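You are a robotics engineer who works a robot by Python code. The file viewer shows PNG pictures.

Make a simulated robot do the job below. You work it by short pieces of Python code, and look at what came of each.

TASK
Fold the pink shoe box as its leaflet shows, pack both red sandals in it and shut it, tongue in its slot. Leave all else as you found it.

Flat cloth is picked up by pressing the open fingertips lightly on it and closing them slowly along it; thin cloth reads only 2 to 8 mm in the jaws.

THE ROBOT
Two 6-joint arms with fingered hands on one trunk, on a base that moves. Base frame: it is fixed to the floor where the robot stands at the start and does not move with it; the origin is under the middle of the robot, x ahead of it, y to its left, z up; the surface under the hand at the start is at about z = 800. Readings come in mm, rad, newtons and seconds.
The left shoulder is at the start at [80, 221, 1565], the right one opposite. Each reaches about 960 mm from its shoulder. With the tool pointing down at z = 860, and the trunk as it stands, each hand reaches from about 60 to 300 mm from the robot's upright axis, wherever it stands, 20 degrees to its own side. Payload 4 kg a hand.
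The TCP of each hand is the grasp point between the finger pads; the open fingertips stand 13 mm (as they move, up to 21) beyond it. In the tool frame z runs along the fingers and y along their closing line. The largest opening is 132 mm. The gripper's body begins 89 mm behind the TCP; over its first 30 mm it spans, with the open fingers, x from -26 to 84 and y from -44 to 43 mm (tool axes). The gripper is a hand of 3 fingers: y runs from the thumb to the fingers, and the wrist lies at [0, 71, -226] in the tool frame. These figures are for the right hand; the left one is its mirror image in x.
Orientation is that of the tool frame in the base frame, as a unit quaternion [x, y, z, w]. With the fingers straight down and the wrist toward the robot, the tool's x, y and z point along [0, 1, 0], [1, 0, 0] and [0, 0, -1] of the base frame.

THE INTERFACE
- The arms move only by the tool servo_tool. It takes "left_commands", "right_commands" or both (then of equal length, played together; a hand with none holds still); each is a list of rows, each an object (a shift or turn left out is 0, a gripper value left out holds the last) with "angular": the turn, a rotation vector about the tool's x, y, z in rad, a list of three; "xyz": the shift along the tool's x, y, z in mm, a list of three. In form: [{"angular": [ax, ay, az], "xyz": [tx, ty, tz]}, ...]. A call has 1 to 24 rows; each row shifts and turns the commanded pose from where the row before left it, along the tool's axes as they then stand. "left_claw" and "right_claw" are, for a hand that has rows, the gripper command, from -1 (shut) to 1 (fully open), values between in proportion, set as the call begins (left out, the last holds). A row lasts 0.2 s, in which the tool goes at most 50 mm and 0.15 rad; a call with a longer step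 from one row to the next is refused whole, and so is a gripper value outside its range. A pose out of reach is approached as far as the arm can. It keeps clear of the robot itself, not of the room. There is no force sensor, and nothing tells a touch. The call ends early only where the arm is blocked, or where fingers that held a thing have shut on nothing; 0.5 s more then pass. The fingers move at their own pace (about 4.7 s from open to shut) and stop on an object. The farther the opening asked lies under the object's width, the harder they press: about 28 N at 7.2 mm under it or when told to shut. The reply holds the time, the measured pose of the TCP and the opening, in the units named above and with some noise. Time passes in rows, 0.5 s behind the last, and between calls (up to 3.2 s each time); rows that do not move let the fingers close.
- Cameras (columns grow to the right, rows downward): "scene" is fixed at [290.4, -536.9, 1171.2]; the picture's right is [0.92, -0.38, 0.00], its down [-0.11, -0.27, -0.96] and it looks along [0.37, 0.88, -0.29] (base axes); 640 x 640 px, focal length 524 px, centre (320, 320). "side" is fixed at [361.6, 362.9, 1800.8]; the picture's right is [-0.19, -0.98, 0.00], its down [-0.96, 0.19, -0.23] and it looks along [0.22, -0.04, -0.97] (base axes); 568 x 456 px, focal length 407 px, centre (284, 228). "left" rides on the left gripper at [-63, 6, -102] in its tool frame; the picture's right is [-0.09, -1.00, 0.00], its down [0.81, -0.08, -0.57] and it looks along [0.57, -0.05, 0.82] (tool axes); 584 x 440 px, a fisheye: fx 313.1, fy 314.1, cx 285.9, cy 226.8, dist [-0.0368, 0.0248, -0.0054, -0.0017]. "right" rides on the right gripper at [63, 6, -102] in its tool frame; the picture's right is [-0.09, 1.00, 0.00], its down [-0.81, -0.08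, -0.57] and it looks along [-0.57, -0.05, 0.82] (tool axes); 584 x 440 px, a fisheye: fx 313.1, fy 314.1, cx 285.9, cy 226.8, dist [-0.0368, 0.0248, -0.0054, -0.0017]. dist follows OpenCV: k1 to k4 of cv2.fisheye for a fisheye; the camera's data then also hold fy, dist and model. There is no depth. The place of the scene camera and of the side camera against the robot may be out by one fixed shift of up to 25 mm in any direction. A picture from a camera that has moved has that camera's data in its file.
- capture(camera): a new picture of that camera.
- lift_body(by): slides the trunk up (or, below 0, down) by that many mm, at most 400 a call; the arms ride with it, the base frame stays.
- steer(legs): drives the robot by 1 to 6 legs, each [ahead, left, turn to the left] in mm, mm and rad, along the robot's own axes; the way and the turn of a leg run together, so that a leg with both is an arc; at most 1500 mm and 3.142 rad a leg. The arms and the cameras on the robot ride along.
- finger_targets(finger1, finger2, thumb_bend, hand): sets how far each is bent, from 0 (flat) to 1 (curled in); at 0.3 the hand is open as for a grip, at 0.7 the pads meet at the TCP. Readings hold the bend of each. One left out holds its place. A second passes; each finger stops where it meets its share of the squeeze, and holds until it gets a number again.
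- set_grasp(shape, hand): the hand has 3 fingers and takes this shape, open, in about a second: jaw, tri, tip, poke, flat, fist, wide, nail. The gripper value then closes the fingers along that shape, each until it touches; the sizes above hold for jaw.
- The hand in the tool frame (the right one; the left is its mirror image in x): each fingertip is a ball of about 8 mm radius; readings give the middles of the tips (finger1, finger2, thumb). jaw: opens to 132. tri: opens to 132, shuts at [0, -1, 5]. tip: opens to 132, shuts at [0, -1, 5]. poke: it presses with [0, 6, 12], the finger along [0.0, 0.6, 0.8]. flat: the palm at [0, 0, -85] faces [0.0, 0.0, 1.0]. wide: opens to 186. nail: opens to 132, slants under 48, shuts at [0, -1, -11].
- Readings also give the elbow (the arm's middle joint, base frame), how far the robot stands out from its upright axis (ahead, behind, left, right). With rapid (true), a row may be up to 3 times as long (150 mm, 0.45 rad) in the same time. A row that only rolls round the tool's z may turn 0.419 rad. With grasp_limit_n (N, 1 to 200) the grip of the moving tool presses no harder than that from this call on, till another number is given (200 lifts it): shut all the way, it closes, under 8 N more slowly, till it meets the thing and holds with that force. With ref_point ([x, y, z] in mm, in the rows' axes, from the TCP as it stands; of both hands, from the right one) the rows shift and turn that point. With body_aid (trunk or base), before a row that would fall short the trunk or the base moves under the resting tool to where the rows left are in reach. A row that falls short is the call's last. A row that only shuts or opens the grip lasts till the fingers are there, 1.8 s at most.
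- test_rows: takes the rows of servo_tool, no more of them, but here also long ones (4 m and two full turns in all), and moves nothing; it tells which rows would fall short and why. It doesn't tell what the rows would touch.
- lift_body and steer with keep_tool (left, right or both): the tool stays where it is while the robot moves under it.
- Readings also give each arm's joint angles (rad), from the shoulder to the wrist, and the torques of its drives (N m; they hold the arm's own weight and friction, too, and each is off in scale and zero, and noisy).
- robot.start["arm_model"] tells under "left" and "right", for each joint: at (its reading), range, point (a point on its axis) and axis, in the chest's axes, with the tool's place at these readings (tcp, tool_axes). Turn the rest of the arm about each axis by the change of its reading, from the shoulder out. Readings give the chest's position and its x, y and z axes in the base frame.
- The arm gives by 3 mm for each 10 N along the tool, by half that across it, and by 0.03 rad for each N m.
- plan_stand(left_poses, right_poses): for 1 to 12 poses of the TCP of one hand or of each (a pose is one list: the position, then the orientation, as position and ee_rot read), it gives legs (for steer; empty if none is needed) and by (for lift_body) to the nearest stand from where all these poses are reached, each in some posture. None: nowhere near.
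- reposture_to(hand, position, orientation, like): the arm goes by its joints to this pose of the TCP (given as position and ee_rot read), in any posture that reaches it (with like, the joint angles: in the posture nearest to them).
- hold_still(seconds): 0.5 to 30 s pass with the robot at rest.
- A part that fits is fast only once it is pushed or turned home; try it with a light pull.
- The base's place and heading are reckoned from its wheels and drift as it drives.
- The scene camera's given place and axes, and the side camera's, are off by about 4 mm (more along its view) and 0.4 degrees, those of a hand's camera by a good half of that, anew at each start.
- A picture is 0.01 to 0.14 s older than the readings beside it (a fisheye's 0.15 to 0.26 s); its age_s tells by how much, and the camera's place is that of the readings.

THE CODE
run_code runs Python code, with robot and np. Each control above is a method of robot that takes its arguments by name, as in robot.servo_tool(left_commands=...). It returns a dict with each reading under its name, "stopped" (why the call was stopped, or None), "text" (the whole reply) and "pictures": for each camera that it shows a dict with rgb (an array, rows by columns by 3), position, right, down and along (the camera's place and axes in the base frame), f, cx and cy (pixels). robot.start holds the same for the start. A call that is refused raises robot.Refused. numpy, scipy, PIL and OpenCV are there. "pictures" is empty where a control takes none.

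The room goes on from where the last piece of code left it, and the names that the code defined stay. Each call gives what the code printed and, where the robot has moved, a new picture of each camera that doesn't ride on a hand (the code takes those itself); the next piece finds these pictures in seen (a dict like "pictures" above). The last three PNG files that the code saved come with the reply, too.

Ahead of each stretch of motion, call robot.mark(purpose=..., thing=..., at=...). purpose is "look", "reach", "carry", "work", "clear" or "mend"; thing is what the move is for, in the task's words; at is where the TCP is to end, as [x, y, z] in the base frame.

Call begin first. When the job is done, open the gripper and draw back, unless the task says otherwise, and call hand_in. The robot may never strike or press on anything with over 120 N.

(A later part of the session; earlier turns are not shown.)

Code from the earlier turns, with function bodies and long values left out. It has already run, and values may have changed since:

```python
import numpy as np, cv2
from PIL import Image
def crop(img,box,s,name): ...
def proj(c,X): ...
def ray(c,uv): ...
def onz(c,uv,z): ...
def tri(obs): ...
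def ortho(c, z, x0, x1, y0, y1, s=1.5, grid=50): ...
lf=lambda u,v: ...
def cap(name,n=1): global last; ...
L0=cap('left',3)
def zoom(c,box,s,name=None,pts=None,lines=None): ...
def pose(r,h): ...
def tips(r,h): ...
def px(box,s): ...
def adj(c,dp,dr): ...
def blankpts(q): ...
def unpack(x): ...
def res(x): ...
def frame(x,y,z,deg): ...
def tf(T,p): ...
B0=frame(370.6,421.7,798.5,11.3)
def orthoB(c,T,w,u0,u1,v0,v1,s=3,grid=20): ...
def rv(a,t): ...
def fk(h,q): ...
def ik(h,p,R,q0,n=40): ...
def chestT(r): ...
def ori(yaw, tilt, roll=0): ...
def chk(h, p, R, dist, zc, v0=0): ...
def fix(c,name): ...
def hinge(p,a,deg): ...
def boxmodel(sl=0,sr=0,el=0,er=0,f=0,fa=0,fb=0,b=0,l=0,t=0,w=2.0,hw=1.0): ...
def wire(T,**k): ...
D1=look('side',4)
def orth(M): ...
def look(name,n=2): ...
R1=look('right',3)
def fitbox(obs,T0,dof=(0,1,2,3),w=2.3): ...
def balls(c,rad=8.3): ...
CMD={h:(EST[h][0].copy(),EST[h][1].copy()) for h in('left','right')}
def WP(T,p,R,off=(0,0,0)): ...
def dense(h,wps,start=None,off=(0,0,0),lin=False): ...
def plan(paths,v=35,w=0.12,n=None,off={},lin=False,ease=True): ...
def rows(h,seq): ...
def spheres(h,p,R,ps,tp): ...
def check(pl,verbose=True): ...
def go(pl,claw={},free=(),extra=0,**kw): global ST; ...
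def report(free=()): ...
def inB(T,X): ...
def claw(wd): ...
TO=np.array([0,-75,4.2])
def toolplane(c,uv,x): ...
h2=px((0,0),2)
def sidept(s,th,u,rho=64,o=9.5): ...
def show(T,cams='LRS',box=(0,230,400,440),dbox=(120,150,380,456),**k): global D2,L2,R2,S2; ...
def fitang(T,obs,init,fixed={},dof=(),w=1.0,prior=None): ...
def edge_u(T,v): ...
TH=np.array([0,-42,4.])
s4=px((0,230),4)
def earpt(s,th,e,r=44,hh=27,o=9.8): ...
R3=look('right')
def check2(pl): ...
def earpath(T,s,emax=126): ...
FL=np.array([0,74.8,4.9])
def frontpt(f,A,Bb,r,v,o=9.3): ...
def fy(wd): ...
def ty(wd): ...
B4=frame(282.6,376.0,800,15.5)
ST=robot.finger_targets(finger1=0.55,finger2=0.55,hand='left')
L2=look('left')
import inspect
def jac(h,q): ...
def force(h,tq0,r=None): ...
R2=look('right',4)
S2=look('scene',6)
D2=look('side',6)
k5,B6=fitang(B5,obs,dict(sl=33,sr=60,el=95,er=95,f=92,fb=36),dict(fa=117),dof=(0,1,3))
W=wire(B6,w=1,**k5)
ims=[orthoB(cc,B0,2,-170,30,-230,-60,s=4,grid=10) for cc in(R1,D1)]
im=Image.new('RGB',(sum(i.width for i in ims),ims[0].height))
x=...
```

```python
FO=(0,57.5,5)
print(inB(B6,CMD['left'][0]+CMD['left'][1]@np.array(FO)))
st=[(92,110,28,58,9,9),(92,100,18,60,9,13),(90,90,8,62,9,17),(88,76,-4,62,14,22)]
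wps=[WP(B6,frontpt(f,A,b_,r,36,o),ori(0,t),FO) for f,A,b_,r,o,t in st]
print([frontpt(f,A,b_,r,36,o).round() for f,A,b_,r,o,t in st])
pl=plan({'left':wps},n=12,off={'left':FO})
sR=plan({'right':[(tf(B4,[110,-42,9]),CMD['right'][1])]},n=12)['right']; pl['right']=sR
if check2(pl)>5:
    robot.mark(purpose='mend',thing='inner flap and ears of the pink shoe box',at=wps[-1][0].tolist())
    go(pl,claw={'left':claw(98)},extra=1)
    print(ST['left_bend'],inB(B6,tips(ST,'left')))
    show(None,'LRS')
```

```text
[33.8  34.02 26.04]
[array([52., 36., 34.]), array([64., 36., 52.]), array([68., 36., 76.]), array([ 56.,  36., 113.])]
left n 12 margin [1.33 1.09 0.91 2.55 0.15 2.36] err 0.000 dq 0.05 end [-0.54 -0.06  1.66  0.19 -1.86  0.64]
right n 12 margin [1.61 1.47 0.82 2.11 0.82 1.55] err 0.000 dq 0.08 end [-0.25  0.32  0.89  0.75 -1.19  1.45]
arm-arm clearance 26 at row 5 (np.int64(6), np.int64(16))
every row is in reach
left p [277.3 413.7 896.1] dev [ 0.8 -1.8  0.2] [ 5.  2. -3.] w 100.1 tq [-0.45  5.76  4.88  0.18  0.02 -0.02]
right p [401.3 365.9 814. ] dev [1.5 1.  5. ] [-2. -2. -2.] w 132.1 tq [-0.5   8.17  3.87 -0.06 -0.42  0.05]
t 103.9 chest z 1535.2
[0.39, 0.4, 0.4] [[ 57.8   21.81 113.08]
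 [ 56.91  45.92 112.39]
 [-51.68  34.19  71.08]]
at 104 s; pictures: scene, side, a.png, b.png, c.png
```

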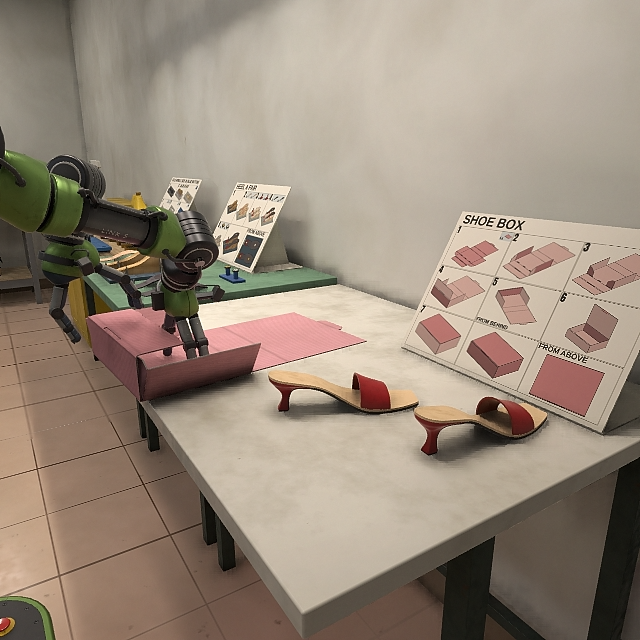

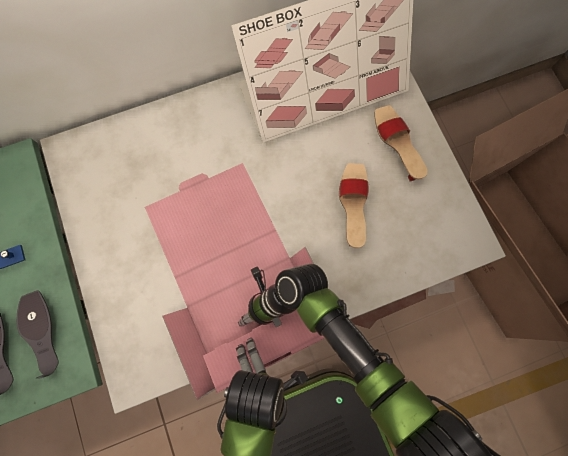

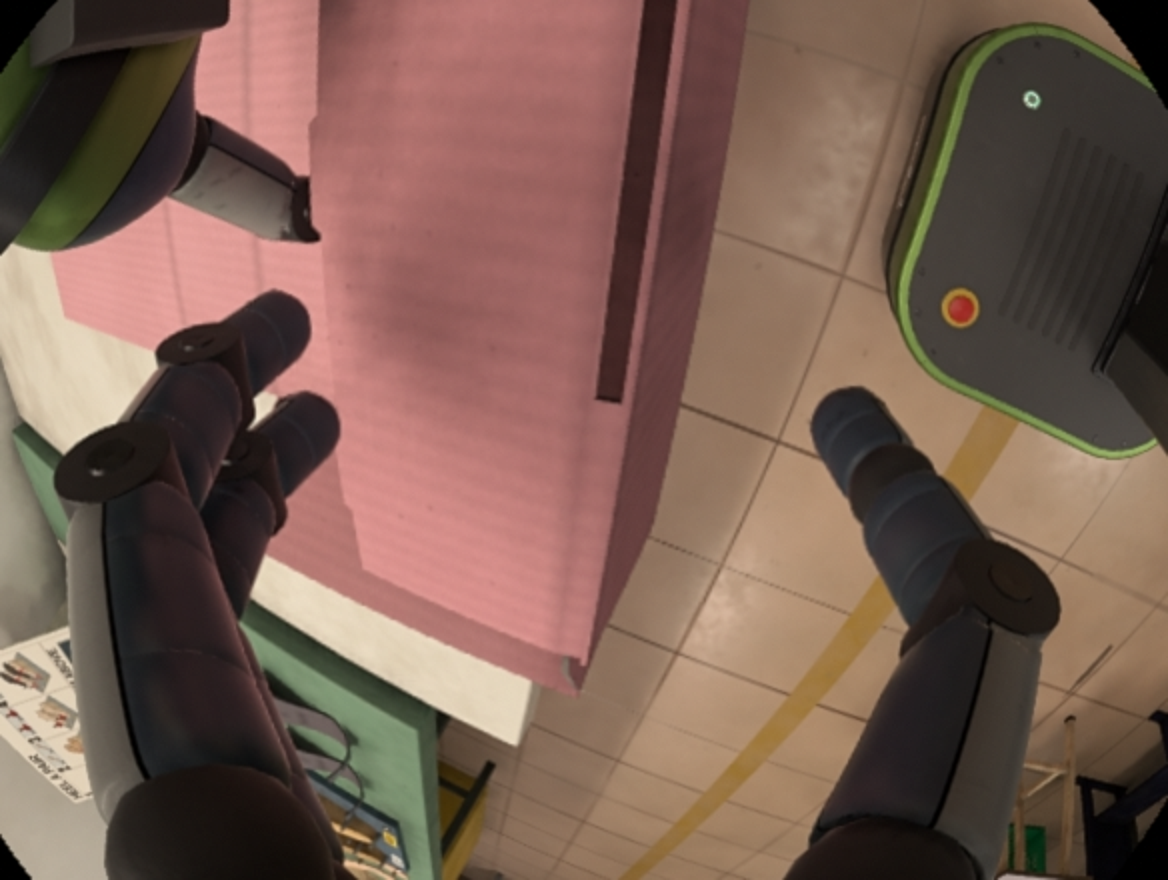

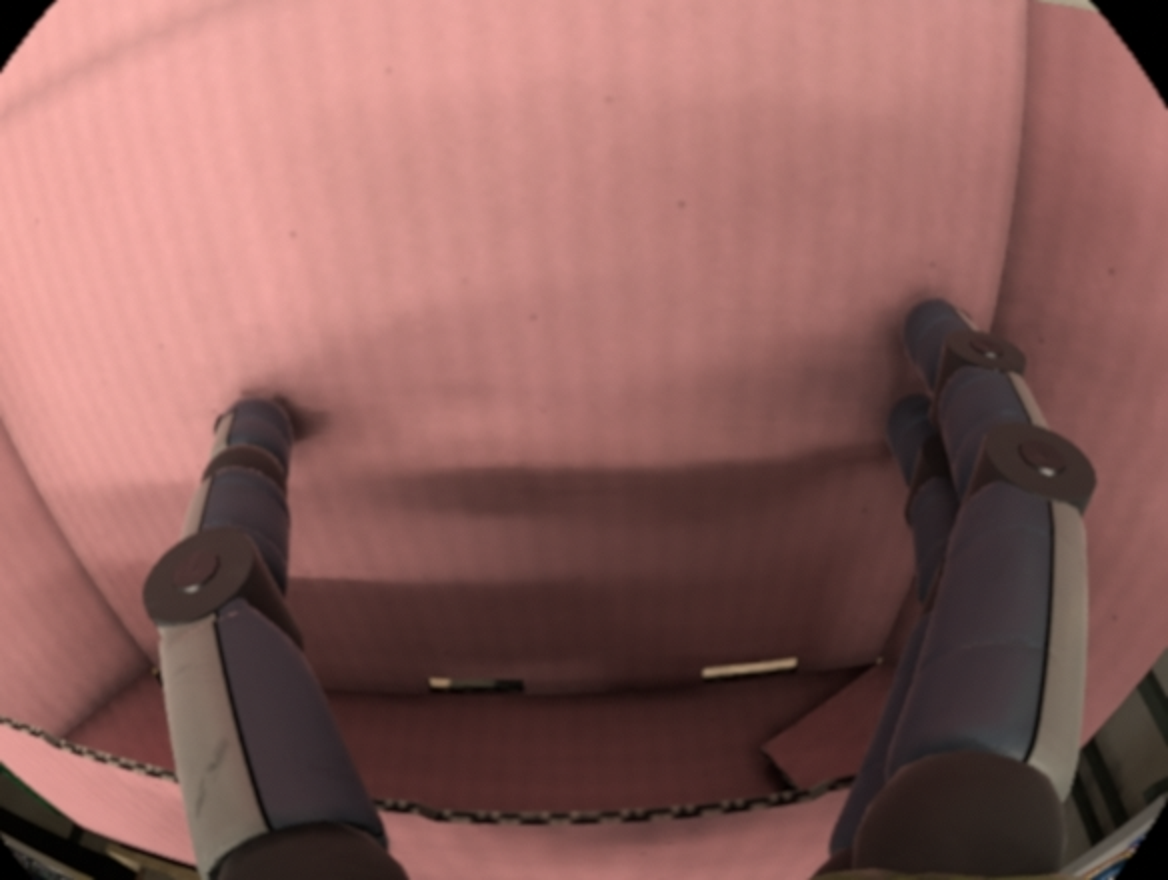

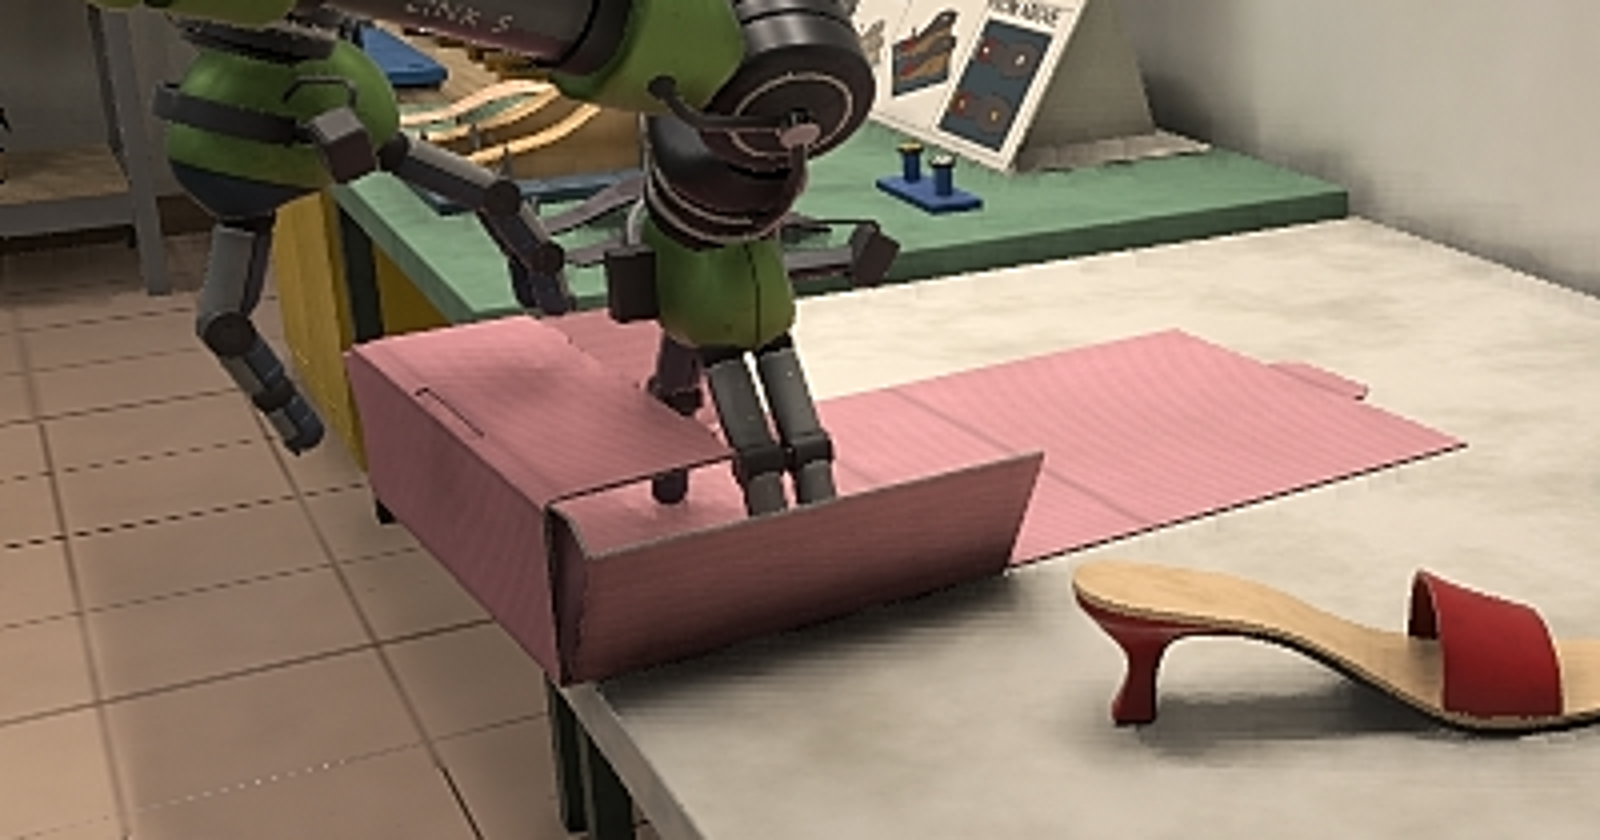

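```python
D2=look('side',6)
zoom(D2,(145,300,235,410),9,'a.png',None,None)
obs=[(L2,'sideL',3,h2(577,695)),(L2,'front',2,h2(585,667)),(L2,'inner',2,h2(363,569)),
     (S2,'sideR',3,s4(589,557)),(S2,'front',3,s4(547,505)),(S2,'base',0,s4(565,685)),(S2,'inner',3,s4(730,458)),
     (S2,'sideR',2,s4(1043,452)),(S2,'lid',3,s4(1467,444)),(S2,'lid',2,s4(1176,329)),(S2,'front',2,s4(345,352))]
k6,B6=fitang(B6,obs,dict(sl=50,sr=60,f=92,fa=85),dict(fb=0,el=95,er=95),dof=(0,1,3))
W=wire(B6,w=1,**k6)
zoom(D2,(145,300,235,410),9,'a.png',None,W)
zoom(R2,(0,0,584,440),2,'b.png',None,W)
zoom(L2,(0,0,584,440),2,'c.png',None,W)
```

```text
{'sl': 44.4, 'sr': 60.8, 'f': 89.4, 'fa': 88.8, 'fb': 0.0, 'el': 95.0, 'er': 95.0} [285.33 382.27 800.    14.  ] res [ 0.5  0.6 -0.2 -0.1  0.9  0.2  0.5 -0.2 -1.2  0.9 -0.4  0.1  2.1 -0.9  0.4 -0.2  1.1  0.1  0.9  0.2  2.6 -1.3]
at 104 s; pictures: a.png, b.png, c.png
```

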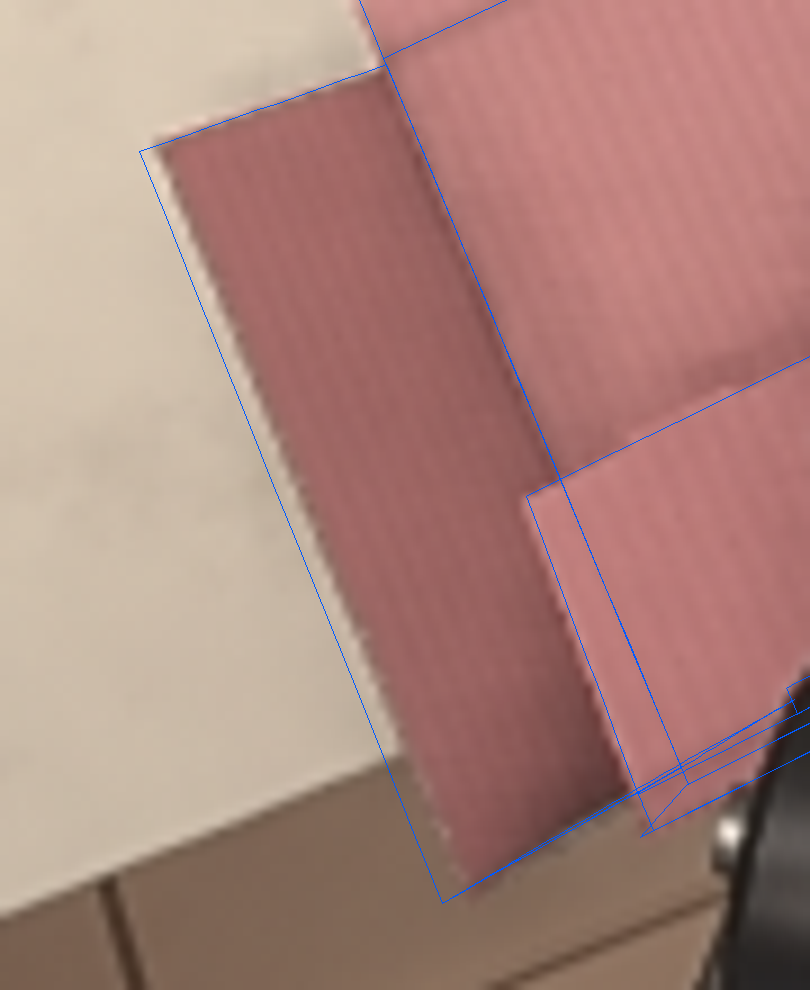

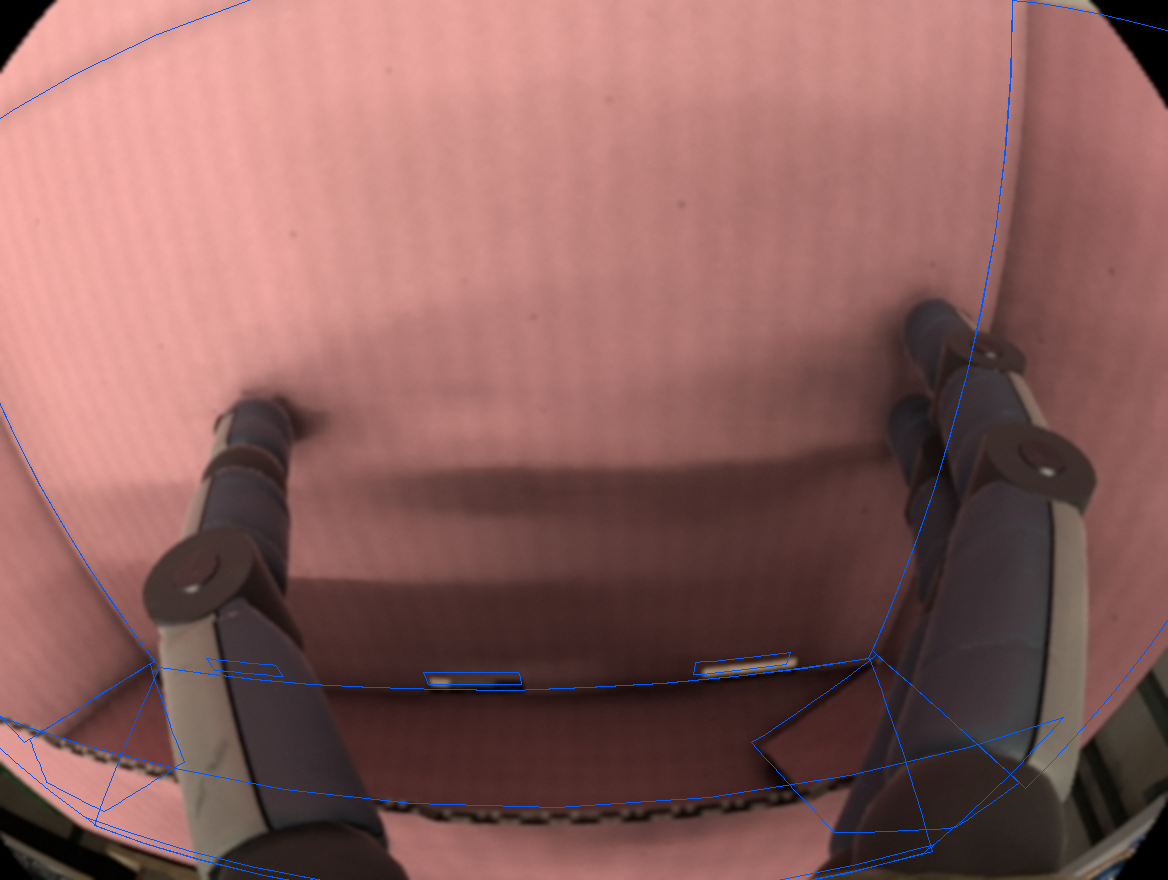

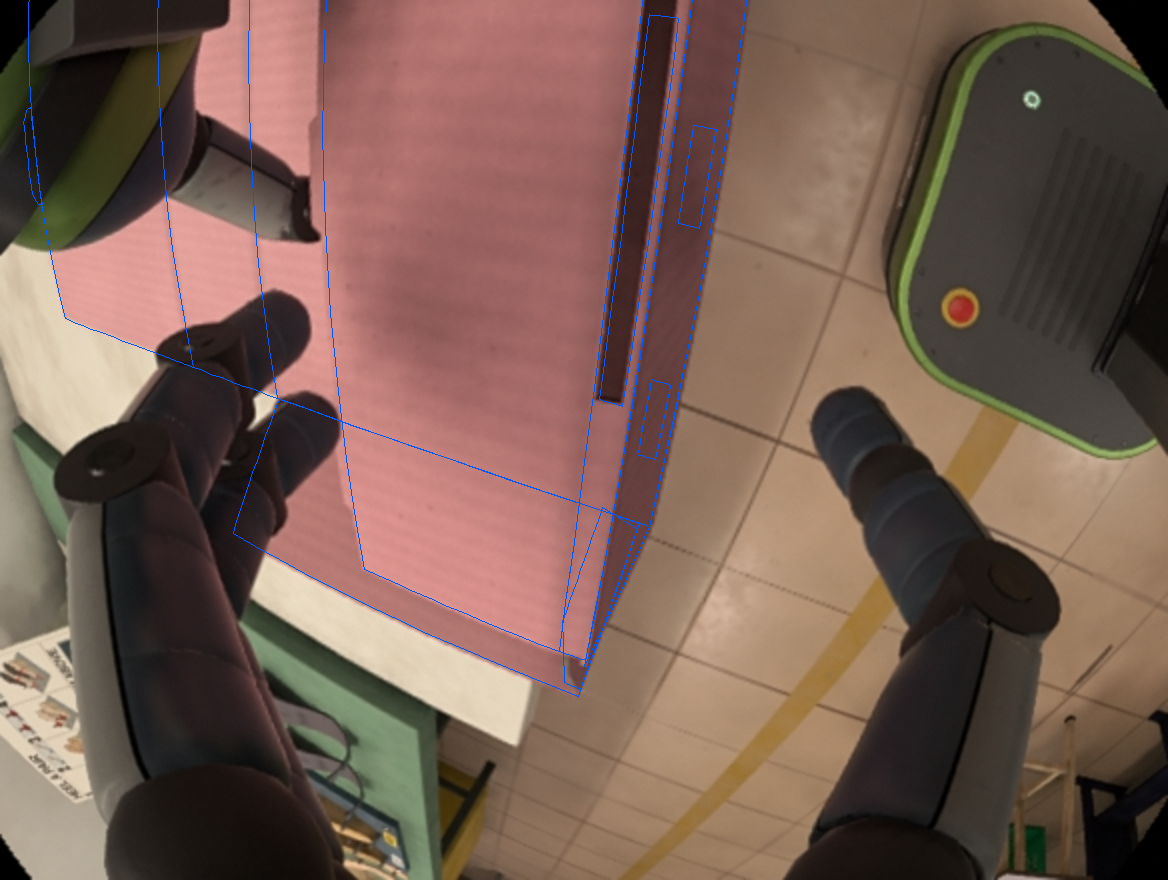

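```python
B6=frame(283.6,380.0,800,14.4)
print(TO,TH,[edge_u(B6,v) for v in(-212,-137,0,137,212,330)])
def thumbwp(T,L): return [WP(T,p,R,TO) for p,R in L]
for f in(40,25,10,0,-15,-35,-55): print(f,frontpt(f,63,-18,25,78,-9).round())
A_=[((-55,40,100),ori(12,20)),((15,62,116),ori(50,10)),((86,78,104),ori(85,0)),((97,78,82),ori(90,0)),((96,78,58),ori(90,0))]
pl=plan({'left':thumbwp(B6,A_)},off={'left':TO},w=0.14)
n=len(pl['left']); pl['right']=plan({'right':[(tf(B4,[110,-42,5]),CMD['right'][1])]},n=n)['right']
print(np.array([inB(B6,p+R@np.array(TO)) for p,R in pl['left']]).round().tolist())
print(np.array([inB(B6,p+R@np.array(FL)) for p,R in pl['left']]).round().tolist())
check2(pl)
```

```text
[  0.  -75.    4.2] [  0. -42.   4.] [np.float64(3.2687054623164613), np.float64(9.730324734342446), np.float64(21.533549271243245), np.float64(33.336773808144045), np.float64(39.79839308017003), np.float64(49.96467406815758)]
40 [-52.  78.  84.]
25 [-72.  78.  68.]
10 [-87.  78.  48.]
0 [-94.  78.  33.]
-15 [-99.  78.   9.]
-35 [-96.  78. -25.]
-55 [-82.  78. -55.]
[[-63.0, 37.0, 79.0], [-55.0, 40.0, 100.0], [-45.0, 43.0, 105.0], [-32.0, 48.0, 110.0], [-17.0, 53.0, 113.0], [-1.0, 57.0, 115.0], [14.0, 62.0, 116.0], [30.0, 66.0, 116.0], [46.0, 70.0, 114.0], [62.0, 74.0, 111.0], [77.0, 77.0, 107.0], [93.0, 78.0, 96.0], [97.0, 78.0, 70.0], [96.0, 78.0, 58.0]]
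[[76.0, 47.0, 132.0], [83.0, 68.0, 150.0], [89.0, 91.0, 151.0], [96.0, 113.0, 151.0], [103.0, 135.0, 149.0], [108.0, 156.0, 146.0], [110.0, 174.0, 142.0], [110.0, 191.0, 136.0], [109.0, 205.0, 128.0], [107.0, 217.0, 120.0], [103.0, 225.0, 110.0], [100.0, 228.0, 95.0], [97.0, 228.0, 69.0], [96.0, 228.0, 57.0]]
left n 14 margin [1.35 1.1  0.82 2.16 0.06 1.43] err 0.000 dq 0.11 end [ 0.03  0.09  1.36  0.7  -1.45  1.53]
right n 14 margin [1.61 1.47 0.83 2.11 0.82 1.55] err 0.000 dq 0.07 end [-0.26  0.33  0.86  0.75 -1.18  1.44]
arm-arm clearance 29 at row 1 (np.int64(2), np.int64(20))
every row is in reach
at 104 s; pictures: scene, side
```

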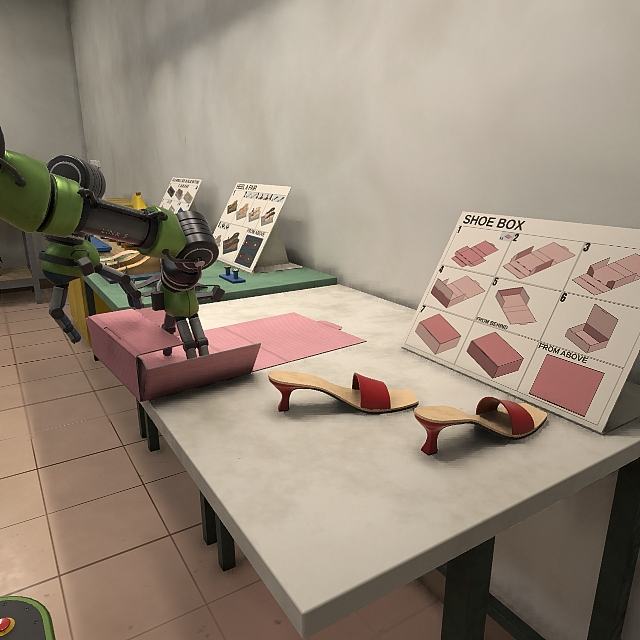

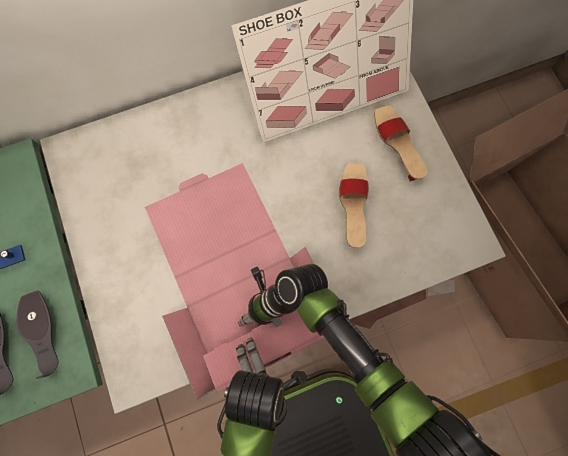

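```python
A_=[((-55,40,100),ori(12,24)),((15,62,114),ori(50,17)),((86,78,104),ori(85,3)),((97,78,82),ori(90,0)),((95,78,62),ori(90,0))]
pl=plan({'left':thumbwp(B6,A_)},off={'left':TO},w=0.14)
n=len(pl['left']); pl['right']=plan({'right':[(tf(B4,[110,-42,5]),CMD['right'][1])]},n=n)['right']
if check2(pl)>10:
    robot.mark(purpose='mend',thing='front wall of the pink shoe box',at=pl['left'][-1][0].tolist())
    if go(pl,claw={'left':1}):
        A_=[((70,78,70),ori(90,0)),((35,78,90),ori(90,0)),((0,78,102),ori(90,0)),((-35,78,104),ori(90,0))]
        pl=plan({'left':thumbwp(B6,A_)},off={'left':TO},v=18)
        if check2(pl)>10:
            robot.mark(purpose='mend',thing='front wall of the pink shoe box',at=pl['left'][-1][0].tolist())
            go(pl)
show(None,'LRS')
```

```text
left n 14 margin [1.34 1.07 0.78 2.16 0.1  1.41] err 0.000 dq 0.13 end [ 0.03  0.09  1.38  0.7  -1.46  1.54]
right n 14 margin [1.61 1.47 0.83 2.11 0.82 1.55] err 0.000 dq 0.07 end [-0.26  0.33  0.86  0.75 -1.18  1.44]
arm-arm clearance 26 at row 1 (np.int64(2), np.int64(20))
every row is in reach
left p [337.7 552.6 866.9] dev [0.1 0.8 0.7] [ 2. -2.  1.] w 131.2 tq [-0.7   8.16  6.    0.72  0.15 -0.09]
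right p [401.3 365.9 812.8] dev [1.5 1.  7.8] [-1. -4. -2.] w 132.1 tq [ 0.07  6.3   0.23 -0.4   0.2  -0.1 ]
t 107.3 chest z 1534.9
left n 10 margin [1.85 0.87 0.7  2.16 0.45 1.36] err 0.000 dq 0.07 end [ 0.   -0.28  1.87  0.7  -1.54  1.64]
arm-arm clearance 52 at row 0 (np.int64(14), np.int64(16))
every row is in reach
left p [210.8 520.4 909.6] dev [-0.9  0.9  1.4] [ 1. -4.  1.] w 131.5 tq [-0.94  1.29  5.18  0.64  0.09  0.08]
right p [401.4 365.7 812.3] dev [1.6 0.8 7.3] [-6. -3. -2.] w 130.4 tq [-0.56  6.36  1.3  -0.24  0.14 -0.06]
t 109.9 chest z 1534.9
at 110 s; pictures: scene, side, a.png, b.png, c.png
```

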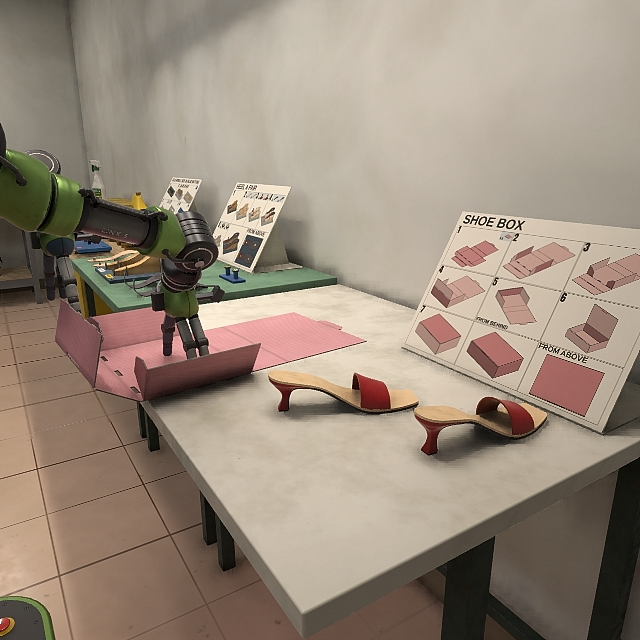

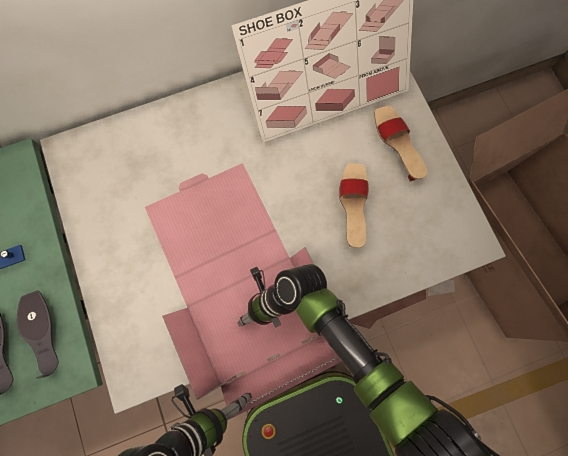

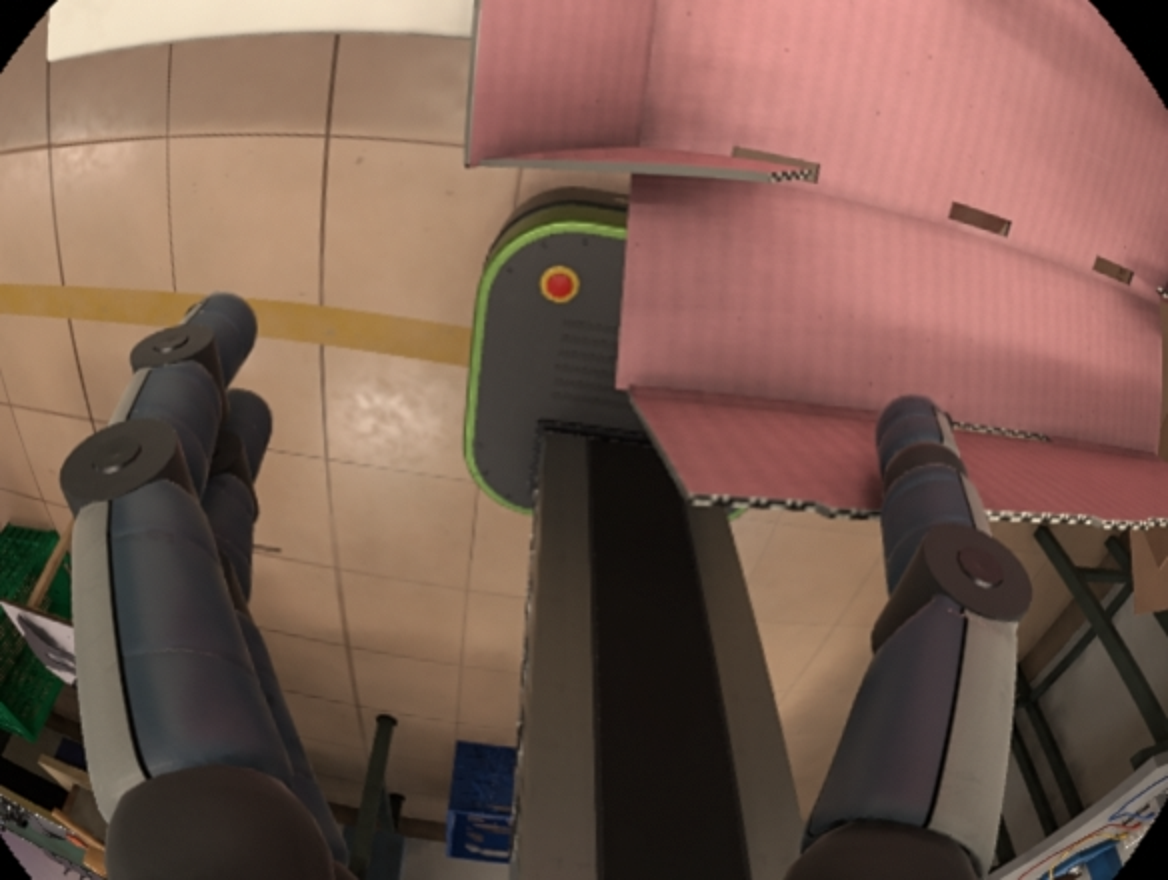

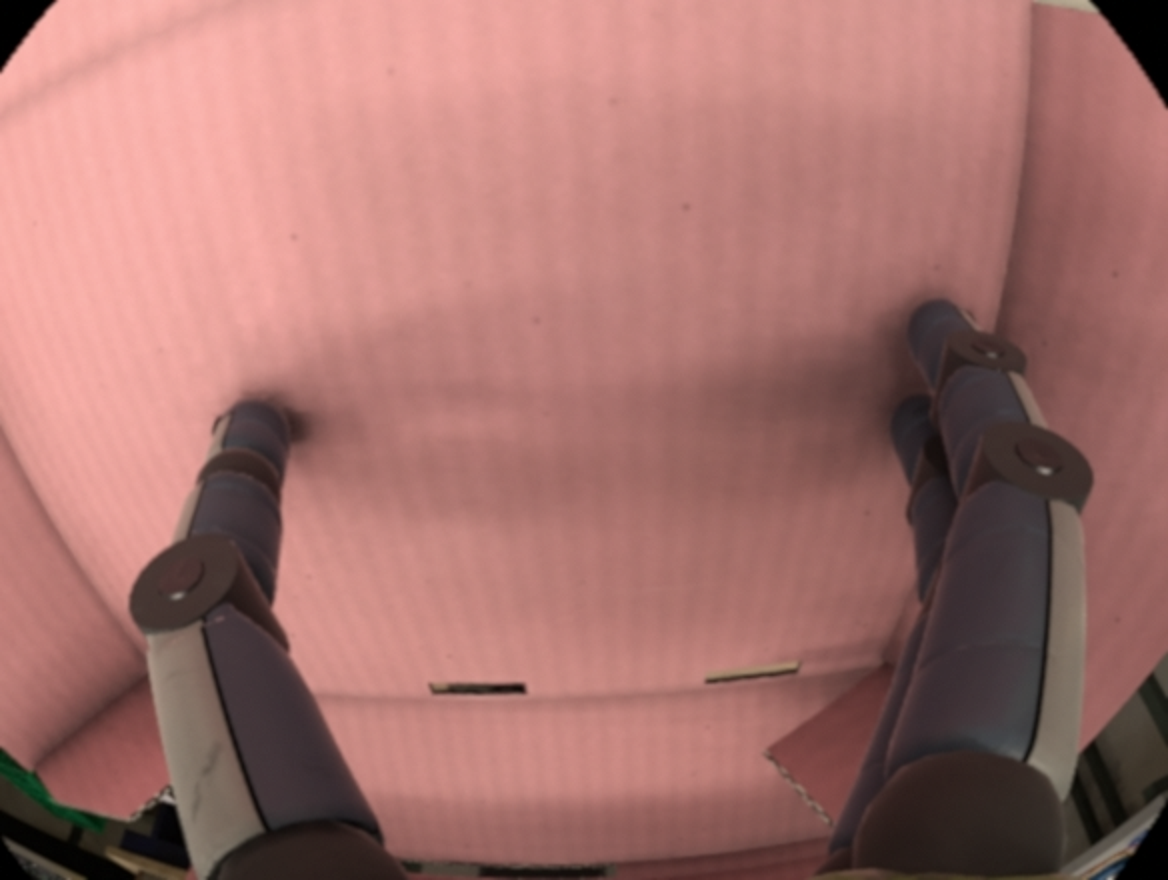

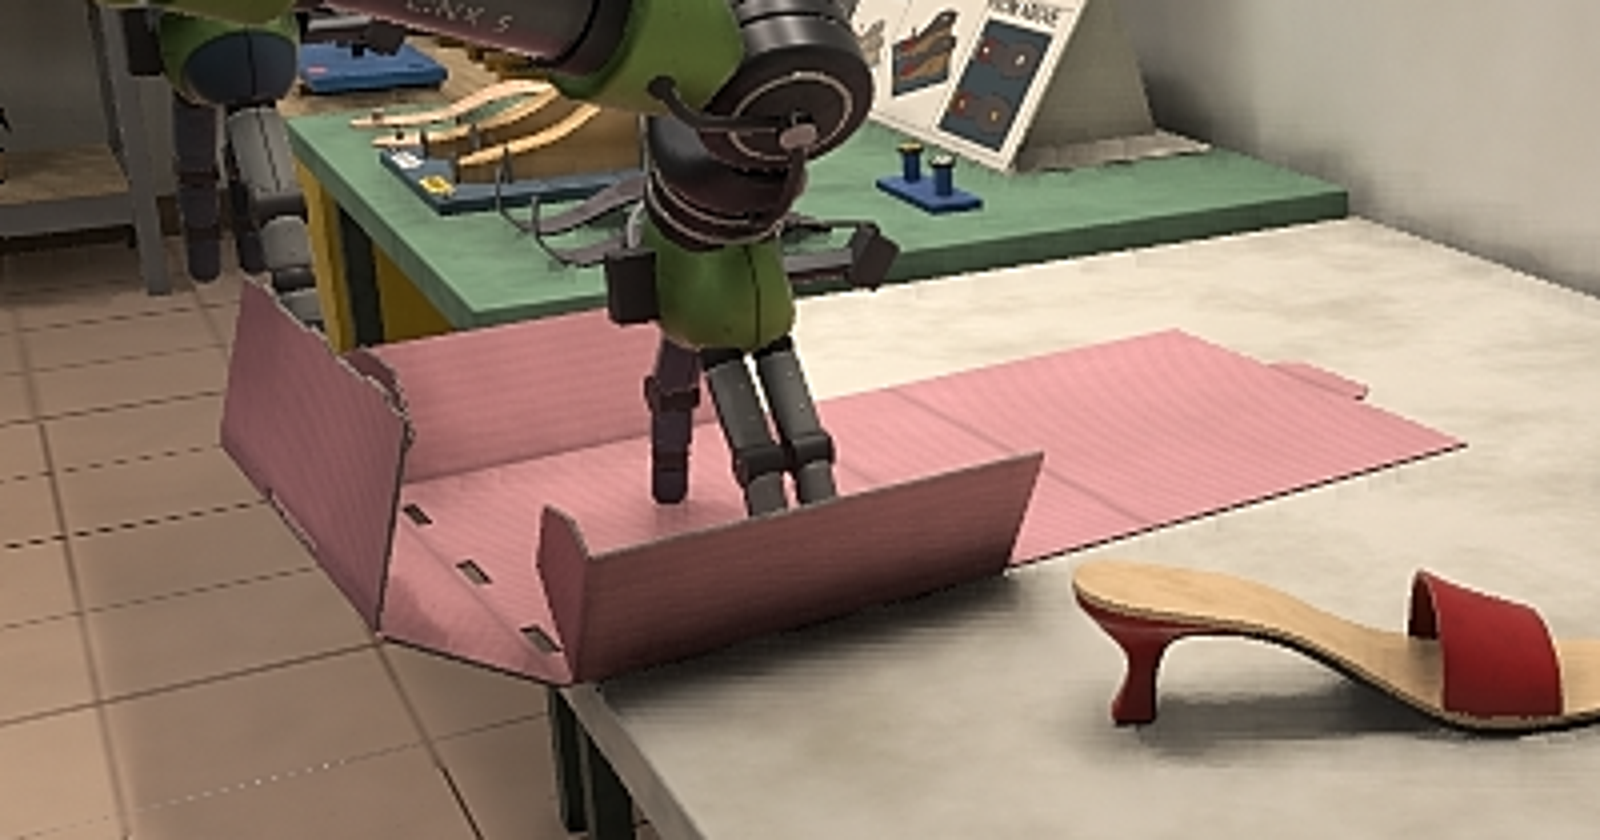

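```python
obs=[(L2,'sideL',3,h2(468,164)),(L2,'front',2,h2(616,387)),(L2,'inner',2,h2(690,499)),(L2,'slot1','c',h2(980,218)),(L2,'slot0','c',h2(1114,269)),(L2,'earL',4,h2(813,176)),(L2,'front',3,h2(1155,452)),
     (S2,'sideR',3,s4(589,557)),(S2,'front',3,s4(378,633)),(S2,'base',0,s4(565,685)),(S2,'inner',3,s4(410,440)),(S2,'earR',4,s4(537,562)),(R2,'earR',4,h2(768,757)),
     (S2,'sideR',2,s4(1043,452)),(S2,'lid',3,s4(1467,444)),(S2,'lid',2,s4(1176,329)),(S2,'front',2,s4(220,445)),(S2,'inner',2,s4(247,277)),(R2,'slot1','c',h2(478,688)),(R2,'slot0','c',h2(752,673))]
k6,B7=fitang(B6,obs,dict(sl=50,sr=60,f=30,fa=80,el=90,er=90),dict(fb=-7),dof=(0,1,3))
print(ST['left_joint torques'])
```

```text
{'sl': 52.2, 'sr': 58.1, 'f': 30.4, 'fa': 80.4, 'el': 95.3, 'er': 94.9, 'fb': -7.0} [284.87 381.21 800.    14.38] res [ 0.  -0.3  1.6  0.3  1.7 -0.  -0.3  1.  -1.6  0.7  0.   0.  -1.   1.5  1.8  1.6  0.9  1.7 -0.1  0.3 -0.4 -4.7  0.3  0.3 -3.3 -0.3  1.4  1.1  0.5 -0.2 -0.1
  0.1 -0.   0.4 -0.2  0.4 -2.  -0.4 -3.2 -1.3]
[-0.94, 1.29, 0.8, 5.18, 0.64, 0.09, 0.08]
at 110 s; pictures: none, as the robot has not moved
```

```python
A_=[((-58,78,80),ori(90,0)),((-80,78,58),ori(90,0,-3))]+[(frontpt(f,68,-10,35,78,-9),ori(90,0,r)) for f,r in((0,-10),(-18,-20))]
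print([np.round(a[0]) for a in A_])
pl=plan({'left':thumbwp(B6,A_)},off={'left':TO},v=18)
print([inB(B6,p+R@np.array([-85,6,-120])).round() for p,R in pl['left'][-3:]])
if check2(pl)>10:
    robot.mark(purpose='mend',thing='front wall of the pink shoe box',at=pl['left'][-1][0].tolist())
    go(pl)
show(None,'LRS',box=(0,250,400,470))
```

```text
[array([-58,  78,  80]), array([-80,  78,  58]), array([-93.,  78.,  44.]), array([-102.,   78.,   14.])]
[array([-46., 159., 174.]), array([-59., 159., 165.]), array([-64., 159., 160.])]
left n 8 margin [1.79 0.59 0.71 2.01 0.48 1.38] err 0.000 dq 0.16 end [-0.08 -0.56  1.73  0.85 -0.92  1.14]
arm-arm clearance 140 at row 0 (np.int64(14), np.int64(0))
every row is in reach
left p [145.7 504.4 818.8] dev [-0.   1.8  0.7] [4. 3. 4.] w 131.5 tq [-0.24 -3.31  4.28  0.41 -0.21 -0.05]
right p [401.4 365.5 812.6] dev [1.6 0.6 7.6] [-3. -5. -2.] w 131.9 tq [-0.05  5.83  1.31 -0.08 -0.08 -0.11]
t 112.1 chest z 1535.3
at 112 s; pictures: scene, side, a.png, b.png, c.png
```

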